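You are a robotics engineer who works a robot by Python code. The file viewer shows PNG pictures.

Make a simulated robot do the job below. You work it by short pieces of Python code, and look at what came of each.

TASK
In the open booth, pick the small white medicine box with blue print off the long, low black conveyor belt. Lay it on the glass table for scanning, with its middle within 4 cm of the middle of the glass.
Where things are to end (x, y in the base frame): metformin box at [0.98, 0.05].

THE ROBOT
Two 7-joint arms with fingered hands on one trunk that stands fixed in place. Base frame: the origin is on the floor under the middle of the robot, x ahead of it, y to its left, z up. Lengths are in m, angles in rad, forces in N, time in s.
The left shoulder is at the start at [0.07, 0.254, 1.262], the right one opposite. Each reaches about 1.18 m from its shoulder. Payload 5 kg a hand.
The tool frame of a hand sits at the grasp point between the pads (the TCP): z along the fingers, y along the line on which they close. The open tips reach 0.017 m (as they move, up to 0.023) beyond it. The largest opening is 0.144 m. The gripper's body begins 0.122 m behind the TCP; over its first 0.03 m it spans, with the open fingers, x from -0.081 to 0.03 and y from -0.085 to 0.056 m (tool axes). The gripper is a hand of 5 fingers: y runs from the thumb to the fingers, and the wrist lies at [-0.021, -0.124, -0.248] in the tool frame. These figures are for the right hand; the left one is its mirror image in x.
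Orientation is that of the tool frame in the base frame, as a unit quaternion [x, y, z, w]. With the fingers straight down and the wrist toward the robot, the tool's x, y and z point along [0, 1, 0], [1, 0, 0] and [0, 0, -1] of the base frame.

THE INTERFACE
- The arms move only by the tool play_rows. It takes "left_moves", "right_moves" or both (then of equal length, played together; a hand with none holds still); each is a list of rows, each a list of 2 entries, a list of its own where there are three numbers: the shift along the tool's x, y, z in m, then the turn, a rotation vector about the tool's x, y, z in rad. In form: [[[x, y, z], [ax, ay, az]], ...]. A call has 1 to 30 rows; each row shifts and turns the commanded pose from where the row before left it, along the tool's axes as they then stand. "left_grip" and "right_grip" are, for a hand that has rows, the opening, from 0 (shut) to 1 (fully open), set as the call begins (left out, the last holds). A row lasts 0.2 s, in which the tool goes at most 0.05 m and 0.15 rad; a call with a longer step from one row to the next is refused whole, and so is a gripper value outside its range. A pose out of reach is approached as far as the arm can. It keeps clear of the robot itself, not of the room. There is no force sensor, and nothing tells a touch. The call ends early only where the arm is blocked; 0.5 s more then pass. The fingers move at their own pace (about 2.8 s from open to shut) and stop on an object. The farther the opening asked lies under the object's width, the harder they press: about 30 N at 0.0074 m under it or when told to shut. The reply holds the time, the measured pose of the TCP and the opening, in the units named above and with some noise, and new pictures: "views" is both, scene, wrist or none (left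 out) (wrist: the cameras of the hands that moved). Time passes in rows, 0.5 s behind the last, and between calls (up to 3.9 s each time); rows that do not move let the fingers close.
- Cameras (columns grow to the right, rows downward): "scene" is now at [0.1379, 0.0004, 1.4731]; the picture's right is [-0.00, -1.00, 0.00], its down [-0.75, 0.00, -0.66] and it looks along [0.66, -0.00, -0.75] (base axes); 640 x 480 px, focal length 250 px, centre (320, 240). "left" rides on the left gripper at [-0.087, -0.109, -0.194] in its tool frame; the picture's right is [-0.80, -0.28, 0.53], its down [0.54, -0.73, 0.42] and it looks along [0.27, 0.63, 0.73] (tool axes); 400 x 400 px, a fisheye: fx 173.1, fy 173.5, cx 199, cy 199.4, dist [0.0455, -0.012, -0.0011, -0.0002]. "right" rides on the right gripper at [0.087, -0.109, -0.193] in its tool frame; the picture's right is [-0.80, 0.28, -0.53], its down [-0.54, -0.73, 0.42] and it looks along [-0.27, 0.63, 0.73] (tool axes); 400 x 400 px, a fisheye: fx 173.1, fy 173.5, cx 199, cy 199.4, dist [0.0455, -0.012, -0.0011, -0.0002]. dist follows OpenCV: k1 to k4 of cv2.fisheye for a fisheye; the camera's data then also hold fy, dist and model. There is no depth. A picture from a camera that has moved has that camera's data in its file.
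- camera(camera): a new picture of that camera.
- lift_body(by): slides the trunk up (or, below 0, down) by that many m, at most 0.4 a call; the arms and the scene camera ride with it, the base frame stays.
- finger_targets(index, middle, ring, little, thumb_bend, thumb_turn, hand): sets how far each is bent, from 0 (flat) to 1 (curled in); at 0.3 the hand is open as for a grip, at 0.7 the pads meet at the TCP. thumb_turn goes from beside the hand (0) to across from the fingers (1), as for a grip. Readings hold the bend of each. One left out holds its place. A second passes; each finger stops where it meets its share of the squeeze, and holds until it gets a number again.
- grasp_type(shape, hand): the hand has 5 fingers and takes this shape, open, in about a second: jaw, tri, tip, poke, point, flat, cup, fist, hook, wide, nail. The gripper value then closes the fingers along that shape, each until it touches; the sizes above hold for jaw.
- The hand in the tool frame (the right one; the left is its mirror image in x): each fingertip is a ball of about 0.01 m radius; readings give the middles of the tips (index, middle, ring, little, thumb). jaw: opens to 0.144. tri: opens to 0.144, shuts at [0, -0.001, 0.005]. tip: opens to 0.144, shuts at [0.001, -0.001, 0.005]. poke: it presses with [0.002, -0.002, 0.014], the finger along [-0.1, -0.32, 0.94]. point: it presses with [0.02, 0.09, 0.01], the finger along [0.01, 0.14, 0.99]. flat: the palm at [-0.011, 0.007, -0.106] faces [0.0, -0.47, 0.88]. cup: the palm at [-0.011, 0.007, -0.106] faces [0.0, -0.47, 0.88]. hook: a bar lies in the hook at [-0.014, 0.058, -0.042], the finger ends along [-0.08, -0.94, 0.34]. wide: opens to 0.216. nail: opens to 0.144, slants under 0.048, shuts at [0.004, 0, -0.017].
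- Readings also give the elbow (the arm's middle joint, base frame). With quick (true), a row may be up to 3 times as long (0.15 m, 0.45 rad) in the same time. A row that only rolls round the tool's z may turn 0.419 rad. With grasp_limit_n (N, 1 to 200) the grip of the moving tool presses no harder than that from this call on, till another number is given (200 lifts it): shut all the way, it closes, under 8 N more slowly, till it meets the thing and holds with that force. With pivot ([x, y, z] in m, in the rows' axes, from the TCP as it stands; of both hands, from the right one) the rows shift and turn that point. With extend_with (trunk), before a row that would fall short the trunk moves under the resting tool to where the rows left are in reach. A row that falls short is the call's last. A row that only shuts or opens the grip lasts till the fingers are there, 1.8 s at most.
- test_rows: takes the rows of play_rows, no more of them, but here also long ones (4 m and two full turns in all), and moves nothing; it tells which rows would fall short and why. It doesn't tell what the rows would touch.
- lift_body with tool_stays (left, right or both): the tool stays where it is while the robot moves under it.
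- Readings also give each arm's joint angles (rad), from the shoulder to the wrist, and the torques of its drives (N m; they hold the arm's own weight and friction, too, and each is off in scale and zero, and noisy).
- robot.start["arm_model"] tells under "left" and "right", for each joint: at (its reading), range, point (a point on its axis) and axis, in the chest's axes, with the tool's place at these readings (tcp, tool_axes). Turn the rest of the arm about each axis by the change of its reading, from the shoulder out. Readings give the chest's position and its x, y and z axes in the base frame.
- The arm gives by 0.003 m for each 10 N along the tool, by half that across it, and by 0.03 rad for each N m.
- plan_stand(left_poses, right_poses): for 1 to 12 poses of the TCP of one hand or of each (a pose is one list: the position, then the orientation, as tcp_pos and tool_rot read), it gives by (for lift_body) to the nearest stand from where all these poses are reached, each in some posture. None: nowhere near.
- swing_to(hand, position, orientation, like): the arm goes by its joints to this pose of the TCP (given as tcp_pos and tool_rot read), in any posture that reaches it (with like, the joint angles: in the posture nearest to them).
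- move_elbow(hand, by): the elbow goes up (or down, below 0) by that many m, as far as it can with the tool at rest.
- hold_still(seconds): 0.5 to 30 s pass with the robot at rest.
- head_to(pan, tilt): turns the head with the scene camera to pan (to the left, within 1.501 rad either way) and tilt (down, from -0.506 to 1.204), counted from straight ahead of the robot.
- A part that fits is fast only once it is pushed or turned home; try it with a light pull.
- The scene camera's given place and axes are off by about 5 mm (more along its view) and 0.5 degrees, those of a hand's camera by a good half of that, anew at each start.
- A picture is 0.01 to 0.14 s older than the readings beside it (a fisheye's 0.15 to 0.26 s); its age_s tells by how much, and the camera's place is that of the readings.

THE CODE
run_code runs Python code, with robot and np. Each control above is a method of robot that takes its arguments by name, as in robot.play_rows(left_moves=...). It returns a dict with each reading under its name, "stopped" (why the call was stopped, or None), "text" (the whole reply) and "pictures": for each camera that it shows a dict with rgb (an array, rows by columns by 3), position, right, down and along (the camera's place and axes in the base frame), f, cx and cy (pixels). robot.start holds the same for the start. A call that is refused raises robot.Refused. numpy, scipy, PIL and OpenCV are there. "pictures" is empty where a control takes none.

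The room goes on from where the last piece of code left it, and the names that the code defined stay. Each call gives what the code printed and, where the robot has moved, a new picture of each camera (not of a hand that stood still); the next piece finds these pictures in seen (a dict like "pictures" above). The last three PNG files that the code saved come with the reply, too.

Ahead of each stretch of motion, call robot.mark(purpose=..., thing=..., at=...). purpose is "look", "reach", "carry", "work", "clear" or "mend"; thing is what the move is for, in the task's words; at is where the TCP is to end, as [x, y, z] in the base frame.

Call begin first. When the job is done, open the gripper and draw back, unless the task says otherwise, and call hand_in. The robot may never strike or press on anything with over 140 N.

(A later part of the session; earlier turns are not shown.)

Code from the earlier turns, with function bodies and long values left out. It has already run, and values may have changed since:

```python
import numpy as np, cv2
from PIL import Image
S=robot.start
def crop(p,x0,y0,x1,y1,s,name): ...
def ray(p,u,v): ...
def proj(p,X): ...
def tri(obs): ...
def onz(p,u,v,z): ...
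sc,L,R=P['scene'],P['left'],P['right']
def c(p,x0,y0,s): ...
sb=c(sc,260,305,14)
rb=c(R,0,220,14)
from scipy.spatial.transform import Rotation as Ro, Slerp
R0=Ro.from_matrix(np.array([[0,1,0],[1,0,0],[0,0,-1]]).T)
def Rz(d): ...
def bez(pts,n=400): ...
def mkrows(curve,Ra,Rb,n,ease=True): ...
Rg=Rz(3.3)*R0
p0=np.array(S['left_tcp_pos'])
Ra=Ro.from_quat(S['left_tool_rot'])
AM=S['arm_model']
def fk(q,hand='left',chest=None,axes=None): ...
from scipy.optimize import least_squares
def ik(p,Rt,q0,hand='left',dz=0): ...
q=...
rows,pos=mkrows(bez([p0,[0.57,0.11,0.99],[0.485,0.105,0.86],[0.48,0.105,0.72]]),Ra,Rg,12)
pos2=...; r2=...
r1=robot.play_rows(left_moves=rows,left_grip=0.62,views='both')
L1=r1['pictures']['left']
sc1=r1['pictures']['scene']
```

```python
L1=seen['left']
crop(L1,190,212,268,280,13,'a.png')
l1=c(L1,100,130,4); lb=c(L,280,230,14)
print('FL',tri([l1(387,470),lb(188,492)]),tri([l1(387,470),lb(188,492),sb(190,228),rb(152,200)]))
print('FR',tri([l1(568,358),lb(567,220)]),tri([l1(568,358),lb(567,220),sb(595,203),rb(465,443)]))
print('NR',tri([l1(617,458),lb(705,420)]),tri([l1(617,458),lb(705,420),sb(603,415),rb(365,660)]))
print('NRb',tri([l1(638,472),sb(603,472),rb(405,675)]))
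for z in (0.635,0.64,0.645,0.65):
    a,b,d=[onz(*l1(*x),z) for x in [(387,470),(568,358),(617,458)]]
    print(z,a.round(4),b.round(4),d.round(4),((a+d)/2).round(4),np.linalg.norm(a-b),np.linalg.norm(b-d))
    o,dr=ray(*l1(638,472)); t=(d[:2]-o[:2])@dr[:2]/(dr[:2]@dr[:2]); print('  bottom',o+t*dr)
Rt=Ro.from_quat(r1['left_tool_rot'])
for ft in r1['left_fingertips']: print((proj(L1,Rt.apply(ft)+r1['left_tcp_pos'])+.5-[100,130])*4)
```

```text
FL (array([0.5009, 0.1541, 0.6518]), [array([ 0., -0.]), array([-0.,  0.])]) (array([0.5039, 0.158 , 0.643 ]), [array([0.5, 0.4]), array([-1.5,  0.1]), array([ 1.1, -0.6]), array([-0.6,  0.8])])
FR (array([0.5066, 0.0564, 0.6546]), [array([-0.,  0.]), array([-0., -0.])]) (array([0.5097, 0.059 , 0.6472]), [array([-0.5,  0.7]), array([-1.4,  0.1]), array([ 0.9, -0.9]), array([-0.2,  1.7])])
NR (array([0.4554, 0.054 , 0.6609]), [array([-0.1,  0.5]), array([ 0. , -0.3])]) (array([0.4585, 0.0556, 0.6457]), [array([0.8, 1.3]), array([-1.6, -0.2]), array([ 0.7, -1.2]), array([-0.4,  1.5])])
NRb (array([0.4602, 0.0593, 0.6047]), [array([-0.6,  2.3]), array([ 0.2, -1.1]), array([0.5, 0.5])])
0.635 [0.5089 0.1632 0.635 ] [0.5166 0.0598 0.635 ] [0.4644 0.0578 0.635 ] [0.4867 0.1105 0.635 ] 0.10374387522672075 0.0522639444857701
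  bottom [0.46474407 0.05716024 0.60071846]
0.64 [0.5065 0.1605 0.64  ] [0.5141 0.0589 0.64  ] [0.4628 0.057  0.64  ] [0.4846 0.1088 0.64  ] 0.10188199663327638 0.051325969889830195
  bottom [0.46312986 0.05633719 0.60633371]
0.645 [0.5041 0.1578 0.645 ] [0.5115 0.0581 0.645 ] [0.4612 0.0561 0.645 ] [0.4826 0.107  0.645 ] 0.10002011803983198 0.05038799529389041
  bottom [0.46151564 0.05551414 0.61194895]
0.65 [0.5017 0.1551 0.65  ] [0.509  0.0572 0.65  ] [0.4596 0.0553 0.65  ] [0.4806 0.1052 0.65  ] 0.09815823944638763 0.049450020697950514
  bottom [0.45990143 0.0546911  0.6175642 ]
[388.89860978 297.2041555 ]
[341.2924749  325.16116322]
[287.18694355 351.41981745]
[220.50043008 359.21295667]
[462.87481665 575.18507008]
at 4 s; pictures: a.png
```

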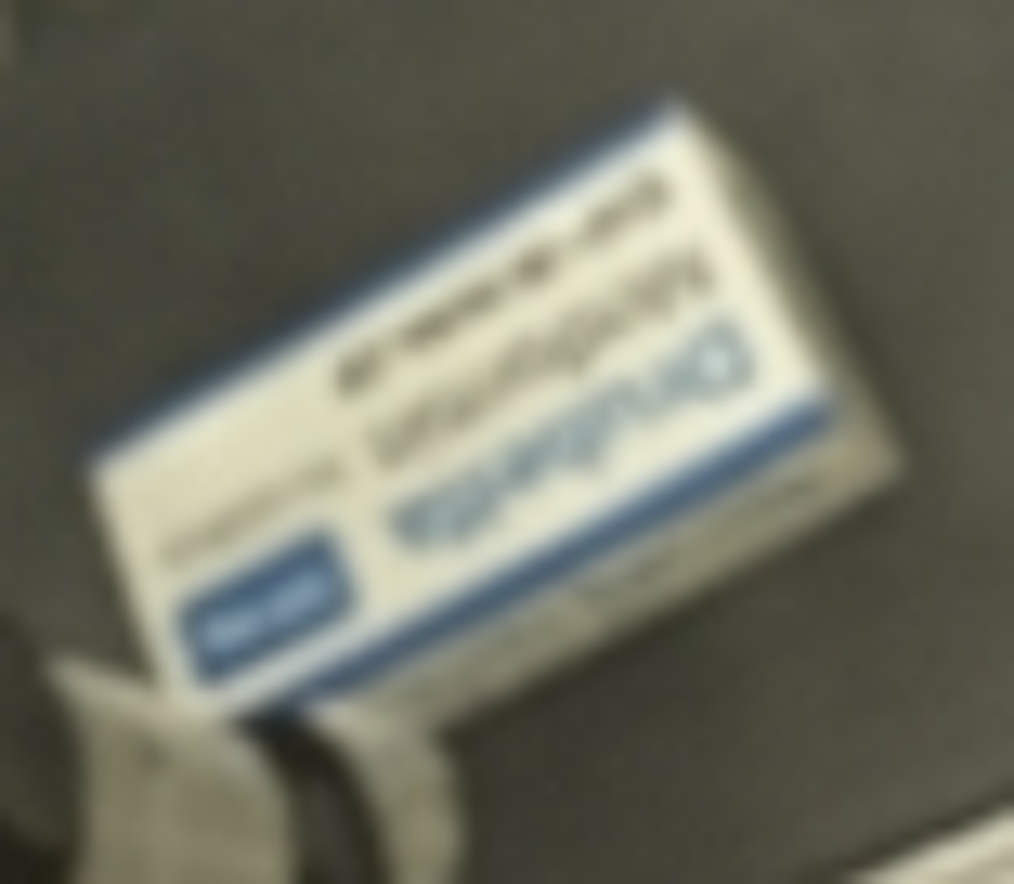

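```python
p1=np.array(r1['left_tcp_pos']);R1=Ro.from_quat(r1['left_tool_rot'])
Rg=Rz(3.8)*R0
rows,pos=mkrows(bez([p1,[0.482,0.107,0.68],[0.482,0.107,0.637]]),R1,Rg,6)
robot.mark(purpose='reach',thing='small white medicine box with blue print',at=[0.482,0.107,0.637])
r2=robot.play_rows(left_moves=rows,views='wrist')
print(r2['text'][:700])
crop(r2['pictures']['left'],130,150,300,320,6,'a.png')
ok=r2['stopped'] is None and abs(r2['left_tcp_pos'][2]-0.637)<0.004
if ok:
    r3=robot.play_rows(left_moves=[[[0,0,0],[0,0,0]]],left_grip=0.0,grasp_limit_n=12,views='wrist')
    print(r3['text'][:700])
    crop(r3['pictures']['left'],130,150,300,320,6,'b.png')
```

```text
t: 5.1
left_tcp_pos: [0.4792, 0.1065, 0.6349]
left_tool_rot: [0.685, 0.728, -0.002, 0.0]
left_opening: 0.0892
left_shape: jaw
left_bend: [0.45, 0.45, 0.45, 0.45, 0.45, 0.99]
left_fingertips: [[-0.0087, 0.0545, 0.0064], [0.0143, 0.0556, 0.0055], [0.039, 0.056, 0.0005], [0.0598, 0.0574, -0.0171], [-0.0003, -0.056, 0.0041]]
left_joint angles: [0.25, 0.668, -1.121, 2.159, -0.112, -1.436, 1.292]
left_joint torques: [18.77, 7.3, 11.09, 16.92, -2.35, 0.8, -0.08]
left_elbow: [0.1815, 0.518, 0.8889]
right_tcp_pos: [0.6543, -0.2317, 1.0068]
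right_tool_rot: [0.707, 0.708, -0.001, 0.001]
right_opening: 0.1437
right_shape: jaw
right_bend: [0.3, 0.3, 0.3, 0.3, 0.3, 0.97]
right_fingertips: [[0.0087, 0.08, 
t: 8.6
left_tcp_pos: [0.4794, 0.1065, 0.6352]
left_tool_rot: [0.685, 0.728, -0.002, 0.0]
left_opening: 0.0002
left_shape: jaw
left_bend: [0.7, 0.71, 0.71, 0.71, 0.7, 1.0]
left_fingertips: [[-0.008, 0.0073, 0.0054], [0.0146, 0.0063, 0.0056], [0.0387, 0.0077, 0.0002], [0.0608, 0.0107, -0.0171], [0.0, -0.0091, 0.004]]
left_joint angles: [0.25, 0.668, -1.121, 2.159, -0.112, -1.438, 1.292]
left_joint torques: [18.61, 7.22, 10.32, 17.36, -2.17, 0.68, -0.14]
left_elbow: [0.1815, 0.518, 0.8889]
right_tcp_pos: [0.6545, -0.2317, 1.0066]
right_tool_rot: [0.707, 0.708, -0.001, 0.001]
right_opening: 0.1437
right_shape: jaw
right_bend: [0.3, 0.3, 0.3, 0.3, 0.3, 0.97]
right_fingertips: [[0.0087, 0.08, 0.00
at 9 s; pictures: scene, left, a.png, b.png
```

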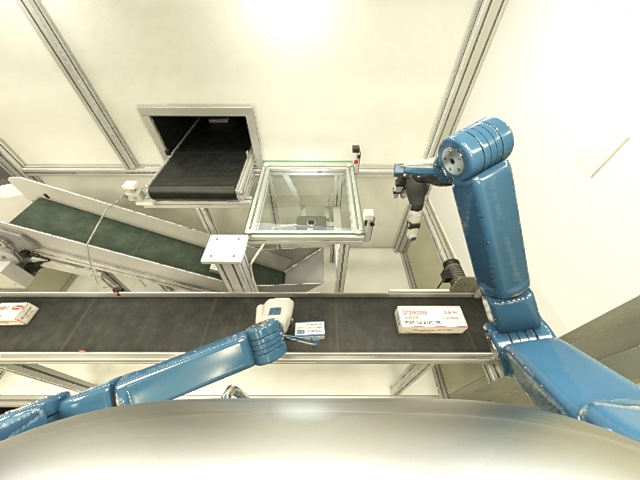

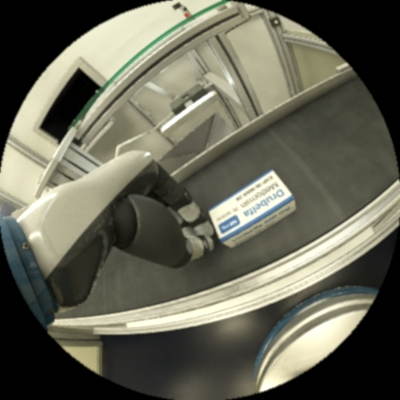

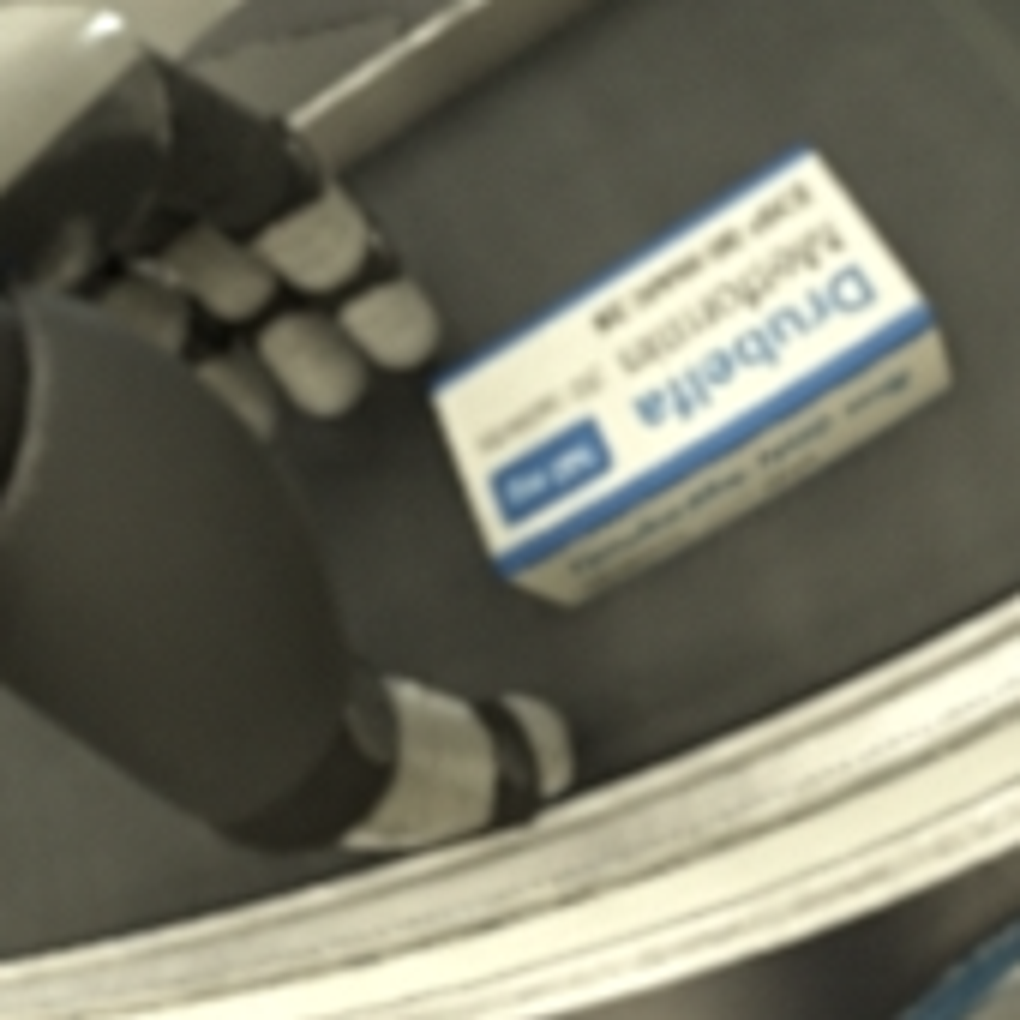

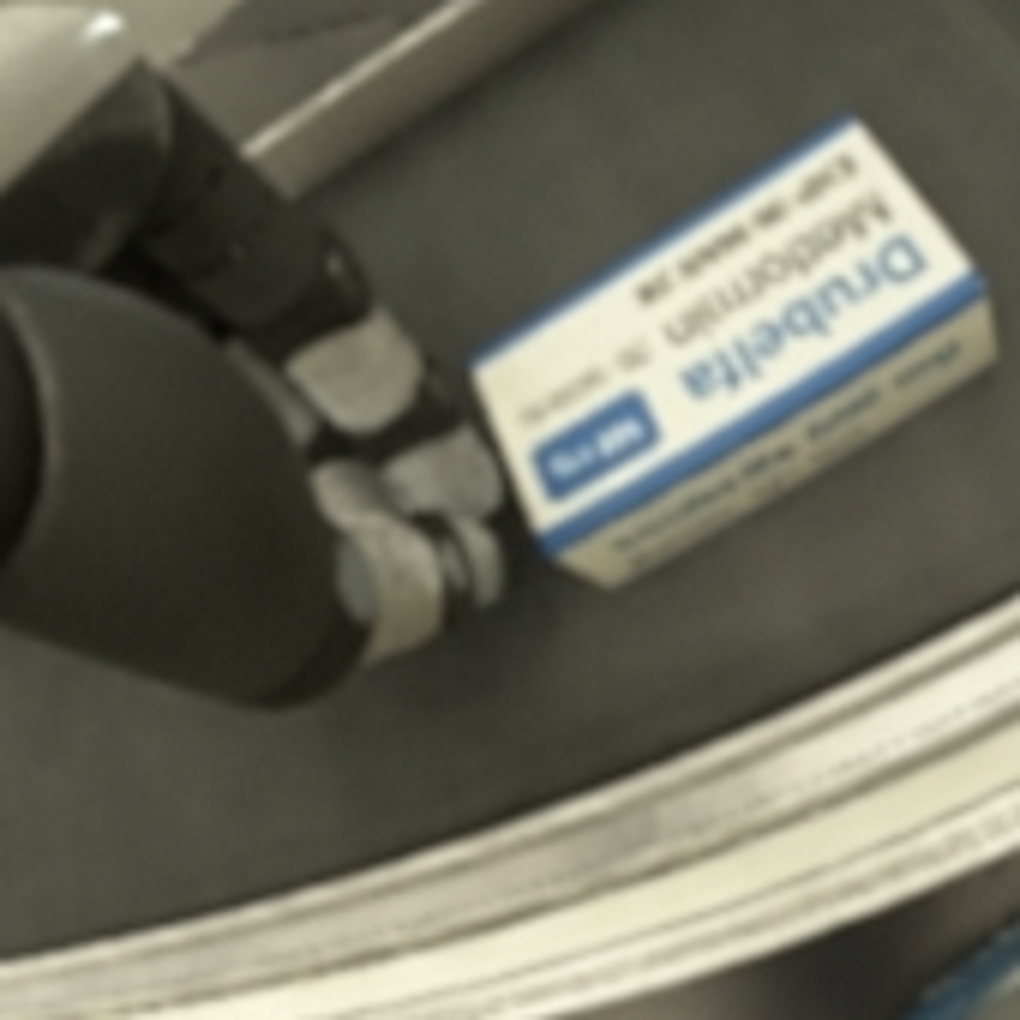

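```python
sc3=seen['scene'];L3=seen['left'];L2=r2['pictures']['left']
ims=[p['rgb'][280:370] for p in (sc,sc1,sc3)]
Image.fromarray(np.vstack(ims)).resize((1600,675),Image.BICUBIC).save('a.png')
crop(L3,195,160,310,260,9,'b.png')
crop(sc3,280,305,340,355,14,'c.png')
l2=c(L2,130,150,6);l3=c(r3['pictures']['left'],130,150,6)
for z in (0.64,0.645,0.65):
  for nm,f,cs in (('r2',l2,[(430,383),(808,143),(936,320),(500,580)]),('r3',l3,[(470,362),(853,112),(988,290),(545,556)])):
    X=np.array([onz(*f(*x),z) for x in cs]);print(z,nm,X[:,:2].round(4).tolist(),X.mean(0).round(4))
print(r3['pictures']['left']['age_s'],L2['age_s'],L3['age_s'])
```

```text
0.64 r2 [[0.5096, 0.0937], [0.5137, -0.0088], [0.4621, -0.011], [0.4569, 0.0914]] [0.4856 0.0413 0.64  ]
0.64 r3 [[0.5093, 0.0826], [0.5149, -0.021], [0.4622, -0.0228], [0.4575, 0.0803]] [0.486  0.0297 0.64  ]
0.645 r2 [[0.5061, 0.0915], [0.5101, -0.0083], [0.4599, -0.0104], [0.4548, 0.0893]] [0.4827 0.0405 0.645 ]
0.645 r3 [[0.5058, 0.0807], [0.5112, -0.0202], [0.46, -0.0219], [0.4554, 0.0785]] [0.4831 0.0293 0.645 ]
0.65 r2 [[0.5026, 0.0894], [0.5064, -0.0077], [0.4576, -0.0098], [0.4527, 0.0872]] [0.4798 0.0398 0.65  ]
0.65 r3 [[0.5023, 0.0788], [0.5076, -0.0193], [0.4577, -0.021], [0.4532, 0.0767]] [0.4802 0.0288 0.65  ]
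0.25 0.224 0.25
at 9 s; pictures: a.png, b.png, c.png
```

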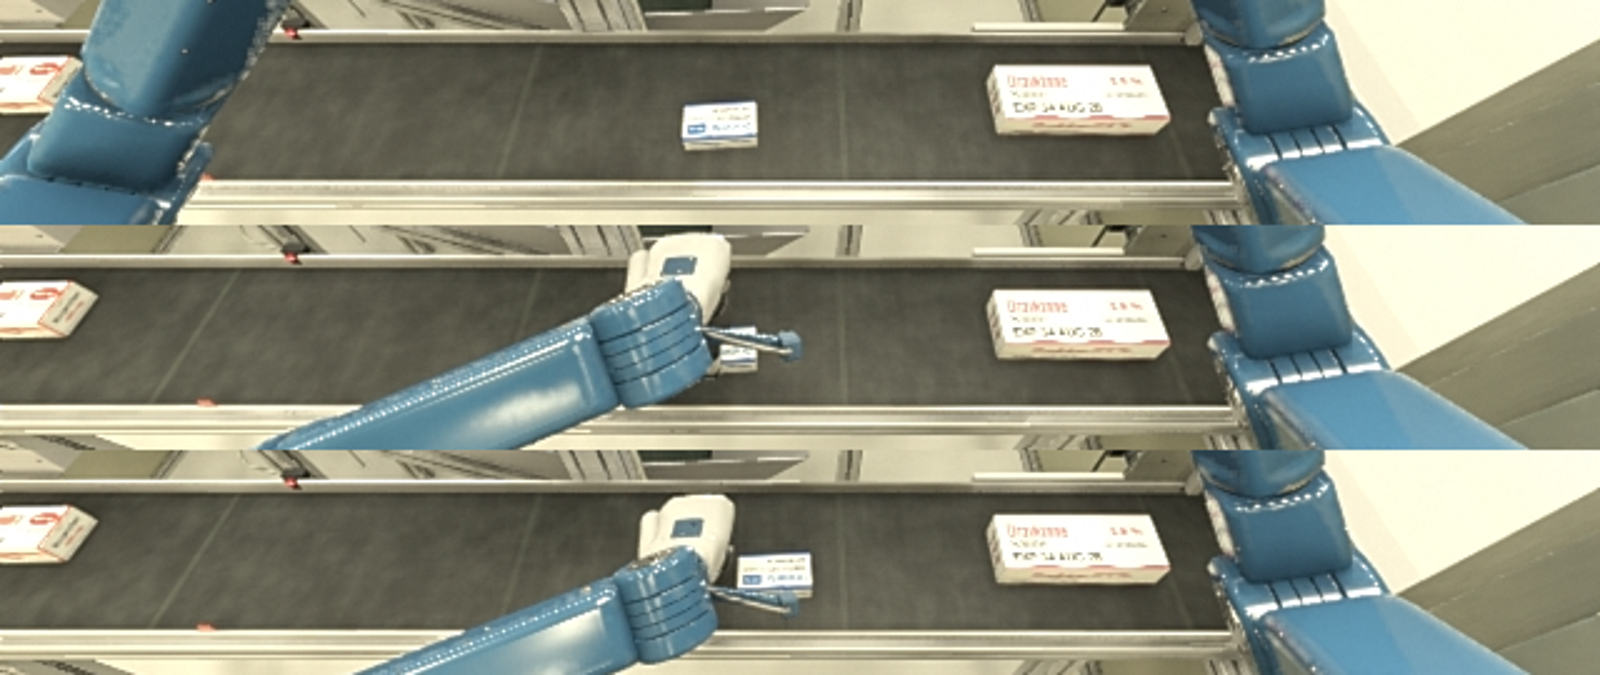

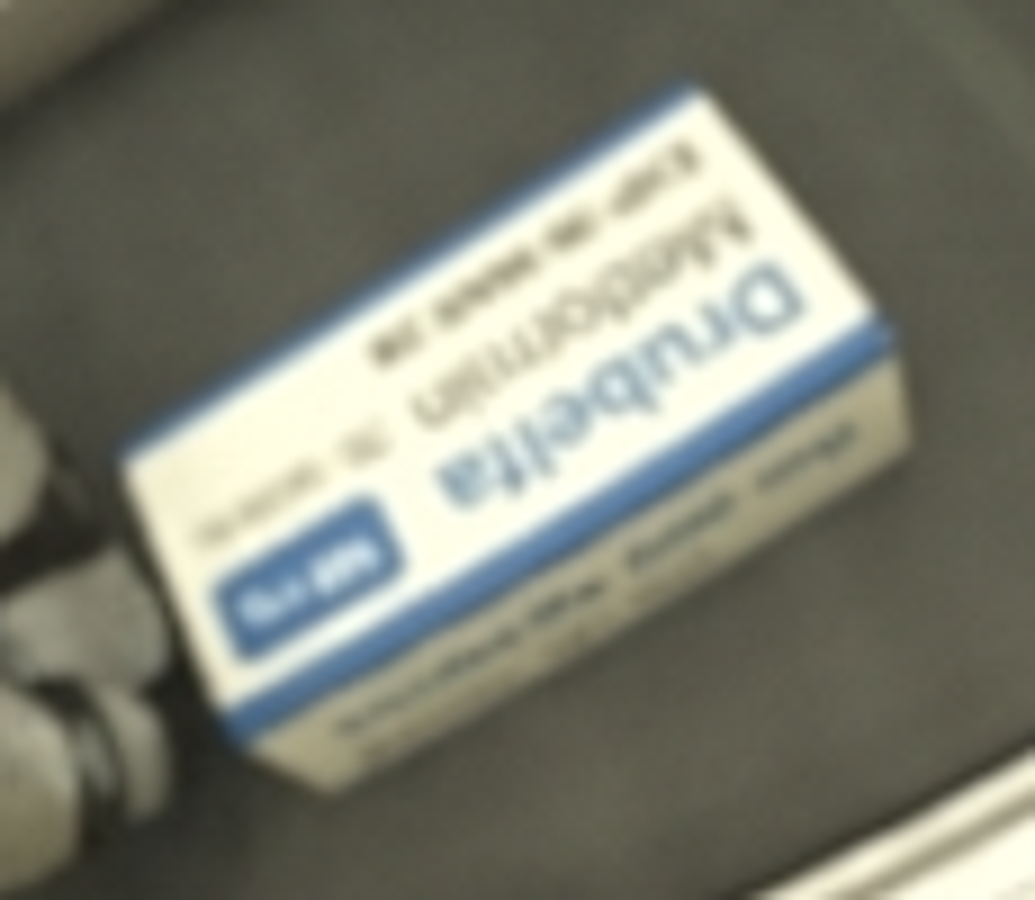

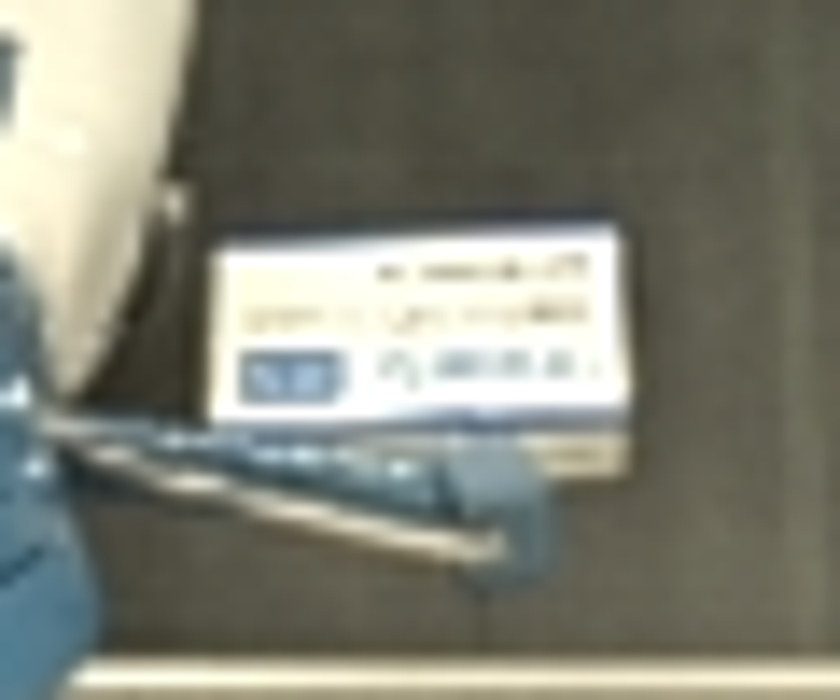

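```python
p3=np.array(r3['left_tcp_pos']);R3=Ro.from_quat(r3['left_tool_rot'])
Rg=Rz(2.9)*R0
tgt=np.array([0.482,0.029,0.636])
rows,pos=mkrows(bez([p3,p3+[0,0.004,0.06],tgt+[0,0,0.06],tgt]),R3,Rg,11)
print(pos.round(3))
t=robot.test_rows(left_moves=rows)['text'];print(t)
if 'every row' in t:
    robot.mark(purpose='mend',thing='small white medicine box with blue print',at=tgt.tolist())
    r4=robot.play_rows(left_moves=rows,left_grip=0.6,views='wrist')
    print(r4['text'][:520])
    crop(r4['pictures']['left'],130,150,300,320,6,'a.png')
```

```text
[[0.479 0.106 0.635]
 [0.479 0.107 0.64 ]
 [0.479 0.106 0.65 ]
 [0.48  0.1   0.664]
 [0.48  0.09  0.674]
 [0.48  0.076 0.68 ]
 [0.481 0.061 0.68 ]
 [0.481 0.048 0.674]
 [0.482 0.037 0.664]
 [0.482 0.031 0.651]
 [0.482 0.029 0.64 ]
 [0.482 0.029 0.636]]
every row is in reach
left fingertips at the last pose, as now bent (base frame): [[0.491, 0.021, 0.631], [0.489, 0.044, 0.631], [0.489, 0.068, 0.637], [0.491, 0.09, 0.654], [0.474, 0.028, 0.633]]
t: 11.9
left_tcp_pos: [0.4843, 0.0288, 0.6379]
left_tool_rot: [0.687, 0.726, 0.001, 0.001]
left_opening: 0.0865
left_shape: jaw
left_bend: [0.46, 0.46, 0.46, 0.46, 0.46, 1.0]
left_fingertips: [[-0.0085, 0.0526, 0.0062], [0.0162, 0.0537, 0.0062], [0.0385, 0.0539, -0.0008], [0.0611, 0.0568, -0.0178], [0.0003, -0.0538, 0.0044]]
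left_joint angles: [0.286, 0.501, -1.171, 2.087, -0.168, -1.525, 1.274]
left_joint torques: [19.38, 0.84, 9.86, 17.18, -2.37, 0.6, -0.14]
left_elbow: [0.2038, 0.4495, 0.8583]
right_tcp_pos: [0.
at 12 s; pictures: scene, left, a.png
```

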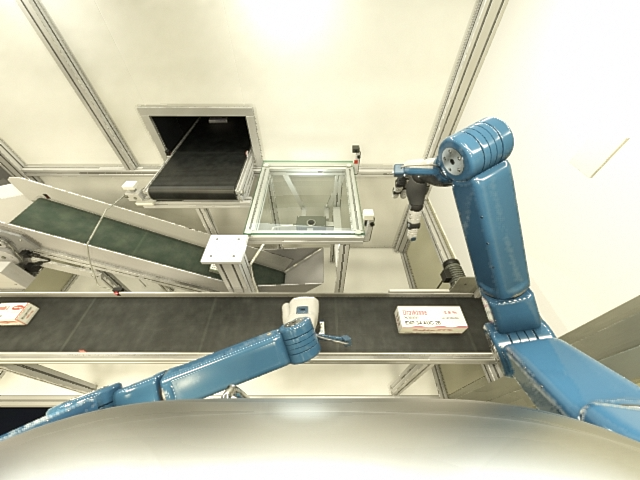

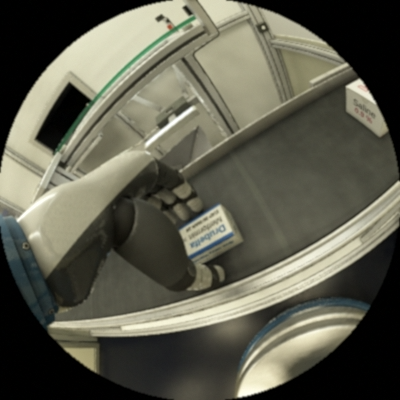

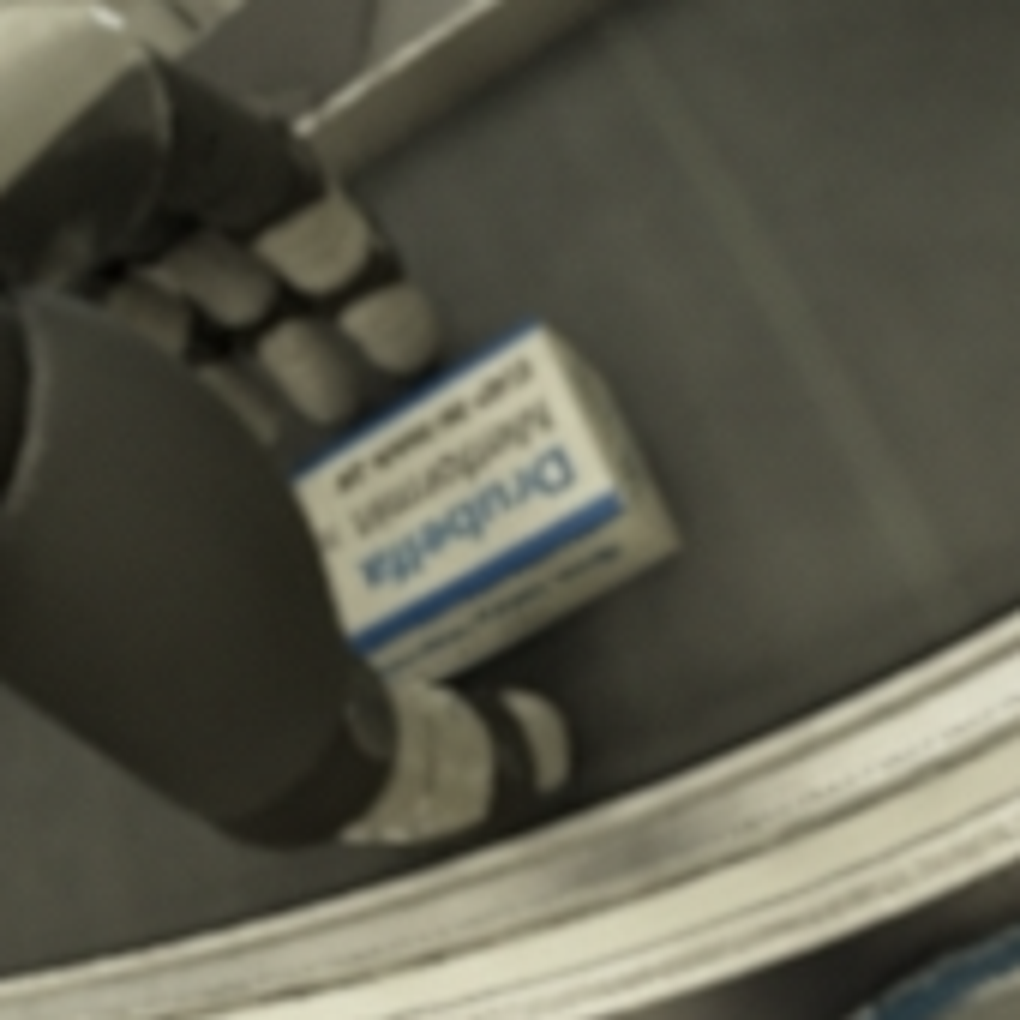

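```python
l4=c(r4['pictures']['left'],130,150,6)
a=tri([l4(540,316),l3(853,112)]);b=tri([l4(623,512),l3(988,290)]);d=tri([l4(681,546),l3(998,355)])
print(a,b,d,sep='\n')
robot.mark(purpose='reach',thing='small white medicine box with blue print',at=[0.483,0.029,0.636])
r5=robot.play_rows(left_moves=[[[0,0,0.002],[0,0,0]]]+[[[0,0,0],[0,0,0]]]*4,left_grip=0.0,grasp_limit_n=12,views='wrist')
print(r5['text'][:520])
crop(r5['pictures']['left'],130,150,300,320,6,'a.png')
```

```text
(array([ 0.4996, -0.0174,  0.661 ]), [array([0., 0.]), array([ 0., -0.])])
(array([ 0.4521, -0.0187,  0.6623]), [array([-0., -0.]), array([0., 0.])])
(array([ 0.4535, -0.0191,  0.63  ]), [array([0., 0.]), array([ 0., -0.])])
t: 13.4
left_tcp_pos: [0.4839, 0.0292, 0.6362]
left_tool_rot: [0.687, 0.726, 0.001, 0.001]
left_opening: 0.0465
left_shape: jaw
left_bend: [0.57, 0.59, 0.57, 0.59, 0.56, 1.0]
left_fingertips: [[-0.0077, 0.0328, 0.0066], [0.0162, 0.0299, 0.0058], [0.0392, 0.0348, -0.0007], [0.0606, 0.0328, -0.0173], [0.0001, -0.0392, 0.005]]
left_joint angles: [0.284, 0.499, -1.171, 2.084, -0.169, -1.522, 1.276]
left_joint torques: [19.36, 0.63, 9.65, 17.18, -2.48, 0.86, -0.17]
left_elbow: [0.2025, 0.4497, 0.8529]
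right_tcp_pos: [0.
at 13 s; pictures: scene, left, a.png
```

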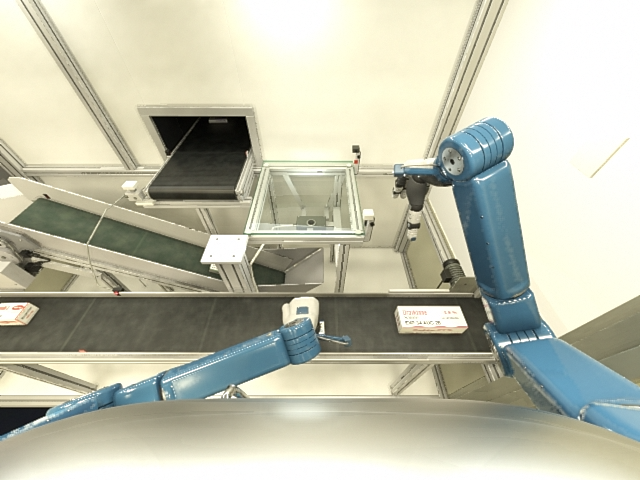

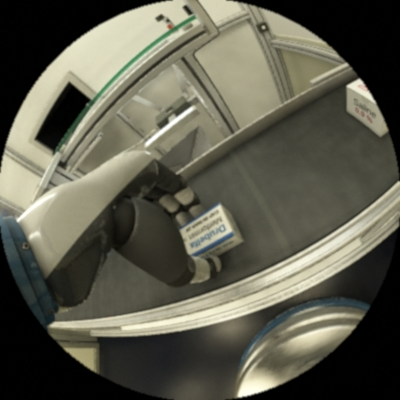

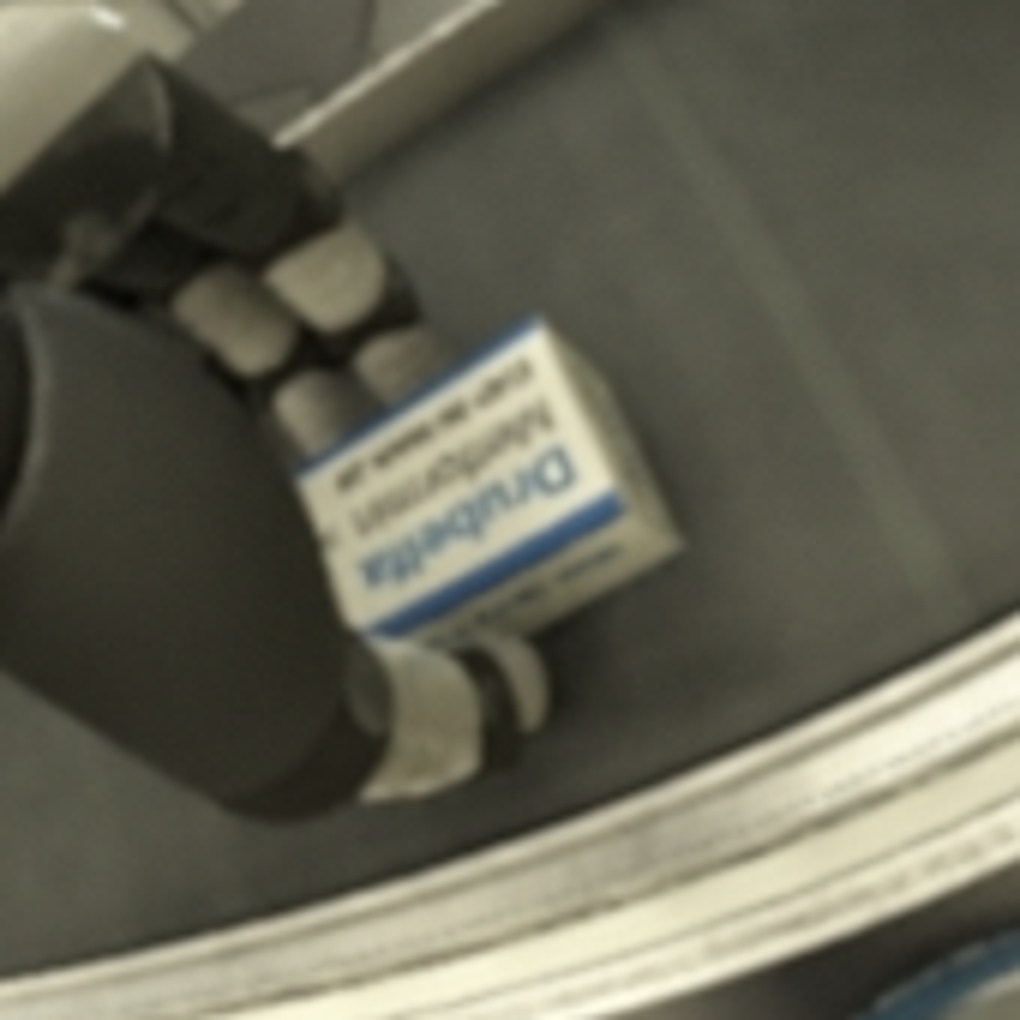

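```python
p5=np.array(r5['left_tcp_pos']);R5=Ro.from_quat(r5['left_tool_rot'])
tgt=np.array([0.983,0.051,0.885])
rows,pos=mkrows(bez([p5,[0.484,0.03,0.95],[0.6,0.04,0.97],[0.983,0.051,0.99],tgt]),R5,R0,22)
print(pos.round(3),max(np.linalg.norm(r[0]) for r in rows))
t=robot.test_rows(left_moves=rows+[[[0,0,0.045],[0,0,0]]])['text'];print(t)
if 'every row' in t:
    robot.mark(purpose='carry',thing='small white medicine box with blue print',at=[0.983,0.051,0.848])
    r6=robot.play_rows(left_moves=rows,views='both')
    print(r6['text'][:520])
    crop(r6['pictures']['left'],130,150,300,320,6,'a.png')
    crop(r6['pictures']['scene'],230,130,390,260,6,'b.png')
```

```text
[[0.484 0.029 0.636]
 [0.484 0.029 0.647]
 [0.485 0.029 0.673]
 [0.487 0.03  0.71 ]
 [0.492 0.03  0.746]
 [0.499 0.031 0.782]
 [0.511 0.032 0.817]
 [0.529 0.033 0.849]
 [0.552 0.034 0.878]
 [0.58  0.035 0.901]
 [0.611 0.037 0.92 ]
 [0.645 0.039 0.933]
 [0.681 0.04  0.943]
 [0.717 0.042 0.95 ]
 [0.753 0.043 0.954]
 [0.79  0.045 0.955]
 [0.827 0.046 0.954]
 [0.863 0.047 0.951]
 [0.9   0.048 0.945]
 [0.935 0.05  0.935]
 [0.967 0.051 0.917]
 [0.981 0.051 0.896]
 [0.983 0.051 0.885]] 0.0367578033821869
every row is in reach
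left fingertips at the last pose, as now bent (base frame): [[1.015, 0.043, 0.833], [1.013, 0.067, 0.833], [1.017, 0.09, 0.839], [1.016, 0.112, 0.856], [0.945, 0.051, 0.834]]
t: 18.4
left_tcp_pos: [0.9848, 0.0492, 0.8858]
left_tool_rot: [0.707, 0.707, 0.0, -0.001]
left_opening: 0.0373
left_shape: jaw
left_bend: [0.6, 0.6, 0.61, 0.64, 0.57, 1.0]
left_fingertips: [[-0.0085, 0.0283, 0.0059], [0.0158, 0.0274, 0.0055], [0.0387, 0.0269, 0.0003], [0.0601, 0.0253, -0.0171], [0.0005, -0.0362, 0.0051]]
left_joint angles: [1.051, 0.129, -0.775, 1.054, 0.382, -1.286, 0.6]
left_joint torques: [52.01, -2.12, 11.15, 16.4, -1.33, 1.97, -0.02]
left_elbow: [0.4855, 0.2904, 1.0545]
right_tcp_pos: [0.6542,
at 18 s; pictures: scene, left, a.png, b.png
```

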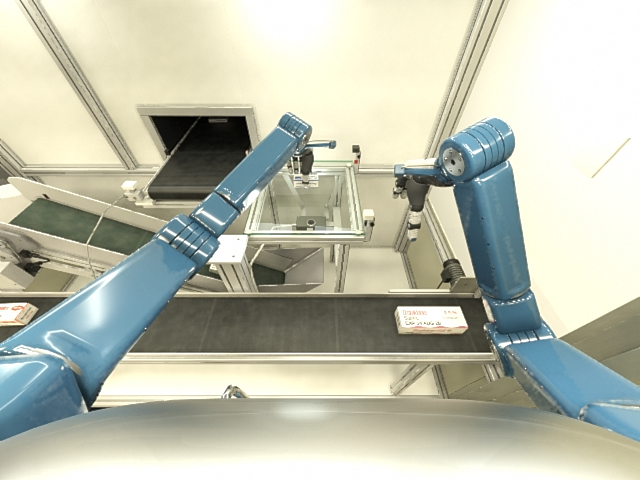

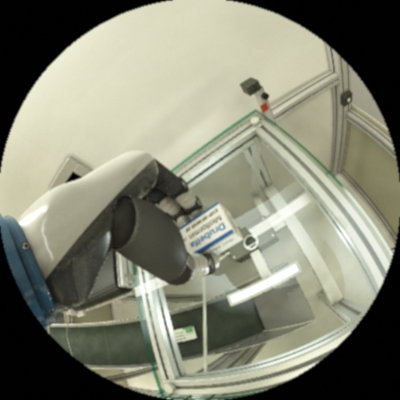

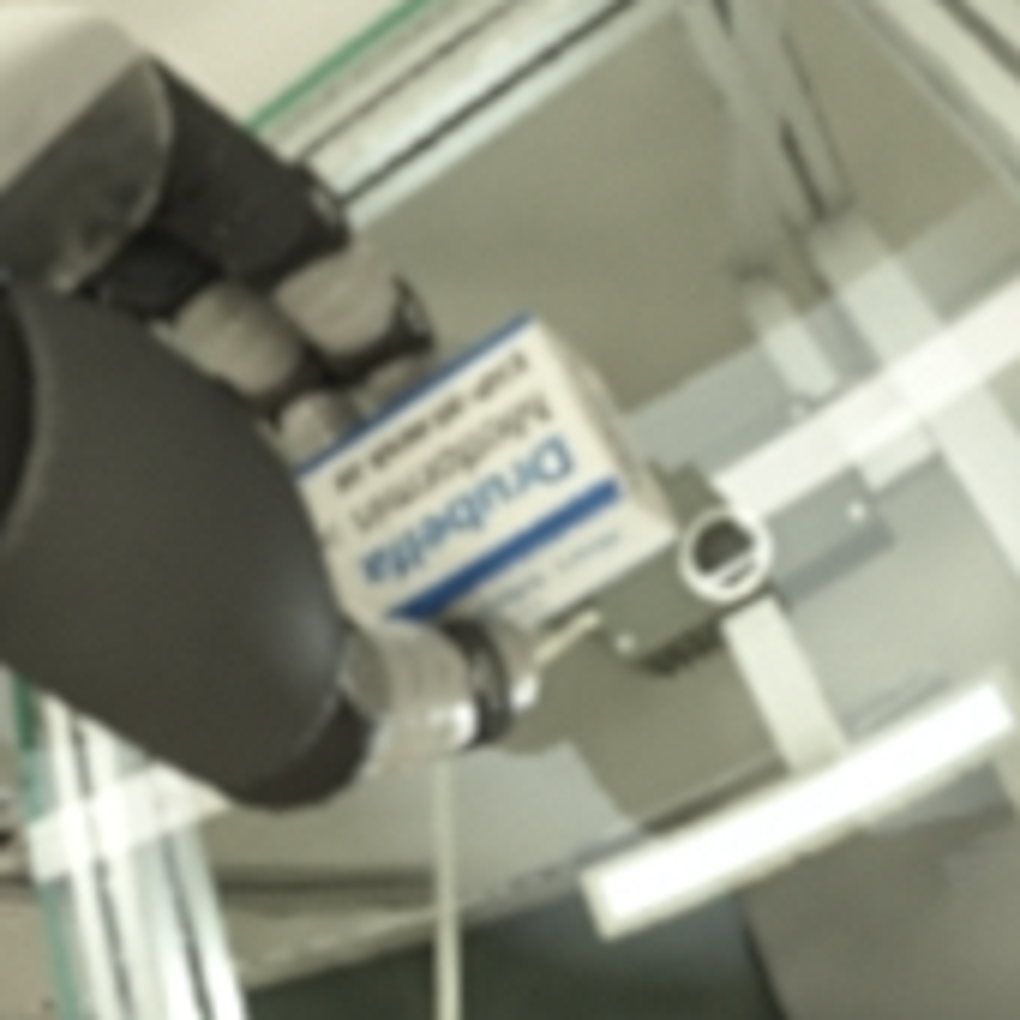

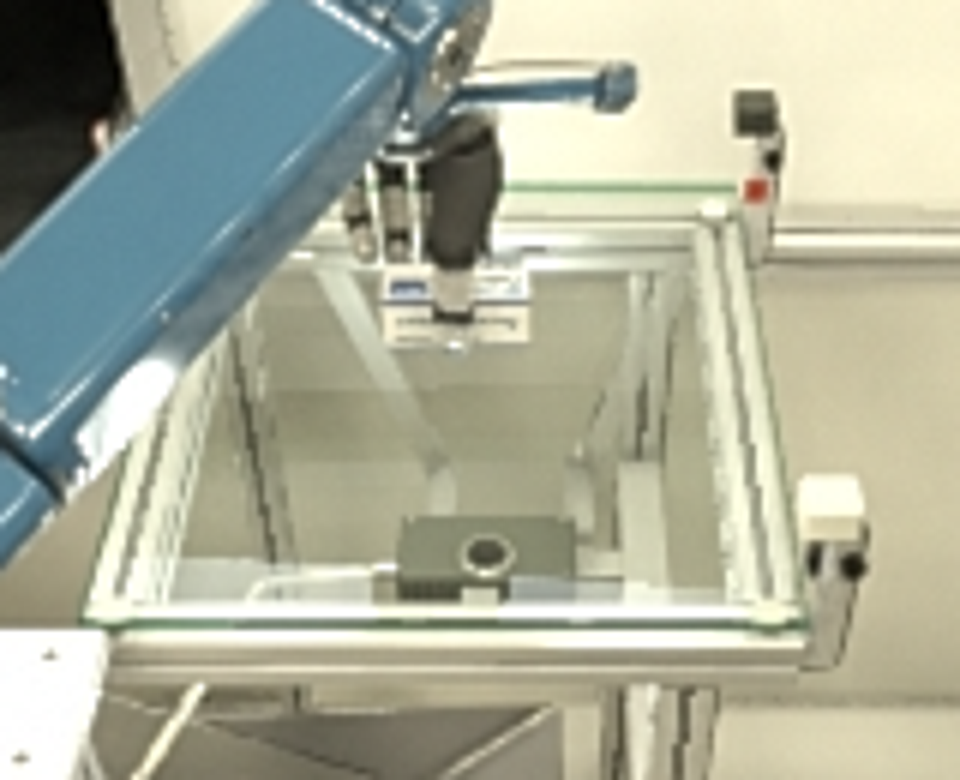

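```python
L6=r6['pictures']['left'];sc6=r6['pictures']['scene']
l6=c(L6,130,150,6);s6=c(sc6,230,130,6)
print('NR top',tri([l6(622,494),s6(530,303)]))
print('NR bot',tri([l6(676,532),s6(529,343)]))
print('FR top',tri([l6(532,312),s6(527,262)]))
for z in (0.855,0.86,0.865,0.87): print(z,onz(*s6(529,343),z).round(4),onz(*s6(385,343),z).round(4),onz(*l6(676,532),z).round(4))
crop(L6,220,65,300,145,12,'a.png')
crop(L6,130,280,400,400,4,'b.png')
crop(L1,180,10,270,70,10,'c.png')
for X in ([1.2128,-0.1586,0.8269],[1.1764,-0.1648,0.8489],[0.7523,0.2691,0.82],[0.744,-0.1574,0.824]):
    print(X,proj(L6,X),proj(L1,X))
```

```text
NR top (array([0.9586, 0.0049, 0.8979]), [array([-1.9,  0.4]), array([0.5, 0.2])])
NR bot (array([0.9588, 0.0053, 0.8662]), [array([-2. ,  0.5]), array([0.6, 0.2])])
FR top (array([1.0096, 0.0069, 0.8943]), [array([-1.9,  0.3]), array([0.6, 0.3])])
0.855 [0.9753 0.008  0.855 ] [0.9755 0.1055 0.855 ] [0.9625 0.0048 0.855 ]
0.86 [0.9685 0.008  0.86  ] [0.9687 0.1046 0.86  ] [0.9605 0.0038 0.86  ]
0.865 [0.9618 0.0079 0.865 ] [0.962  0.1037 0.865 ] [0.9585 0.0029 0.865 ]
0.87 [0.955  0.0078 0.87  ] [0.9552 0.1029 0.87  ] [0.9566 0.0019 0.87  ]
[1.2128, -0.1586, 0.8269] [255.77326948 111.54224757] [195.23486601  36.2071174 ]
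[1.1764, -0.1648, 0.8489] [263.53680002 108.66214865] [195.50514495  31.10073898]
[0.7523, 0.2691, 0.82] [160.38386955 391.03967554] [ 98.93665177 152.76717066]
[0.744, -0.1574, 0.824] [411.83641286 309.00642563] [247.50849074  35.6943215 ]
at 18 s; pictures: a.png, b.png, c.png
```

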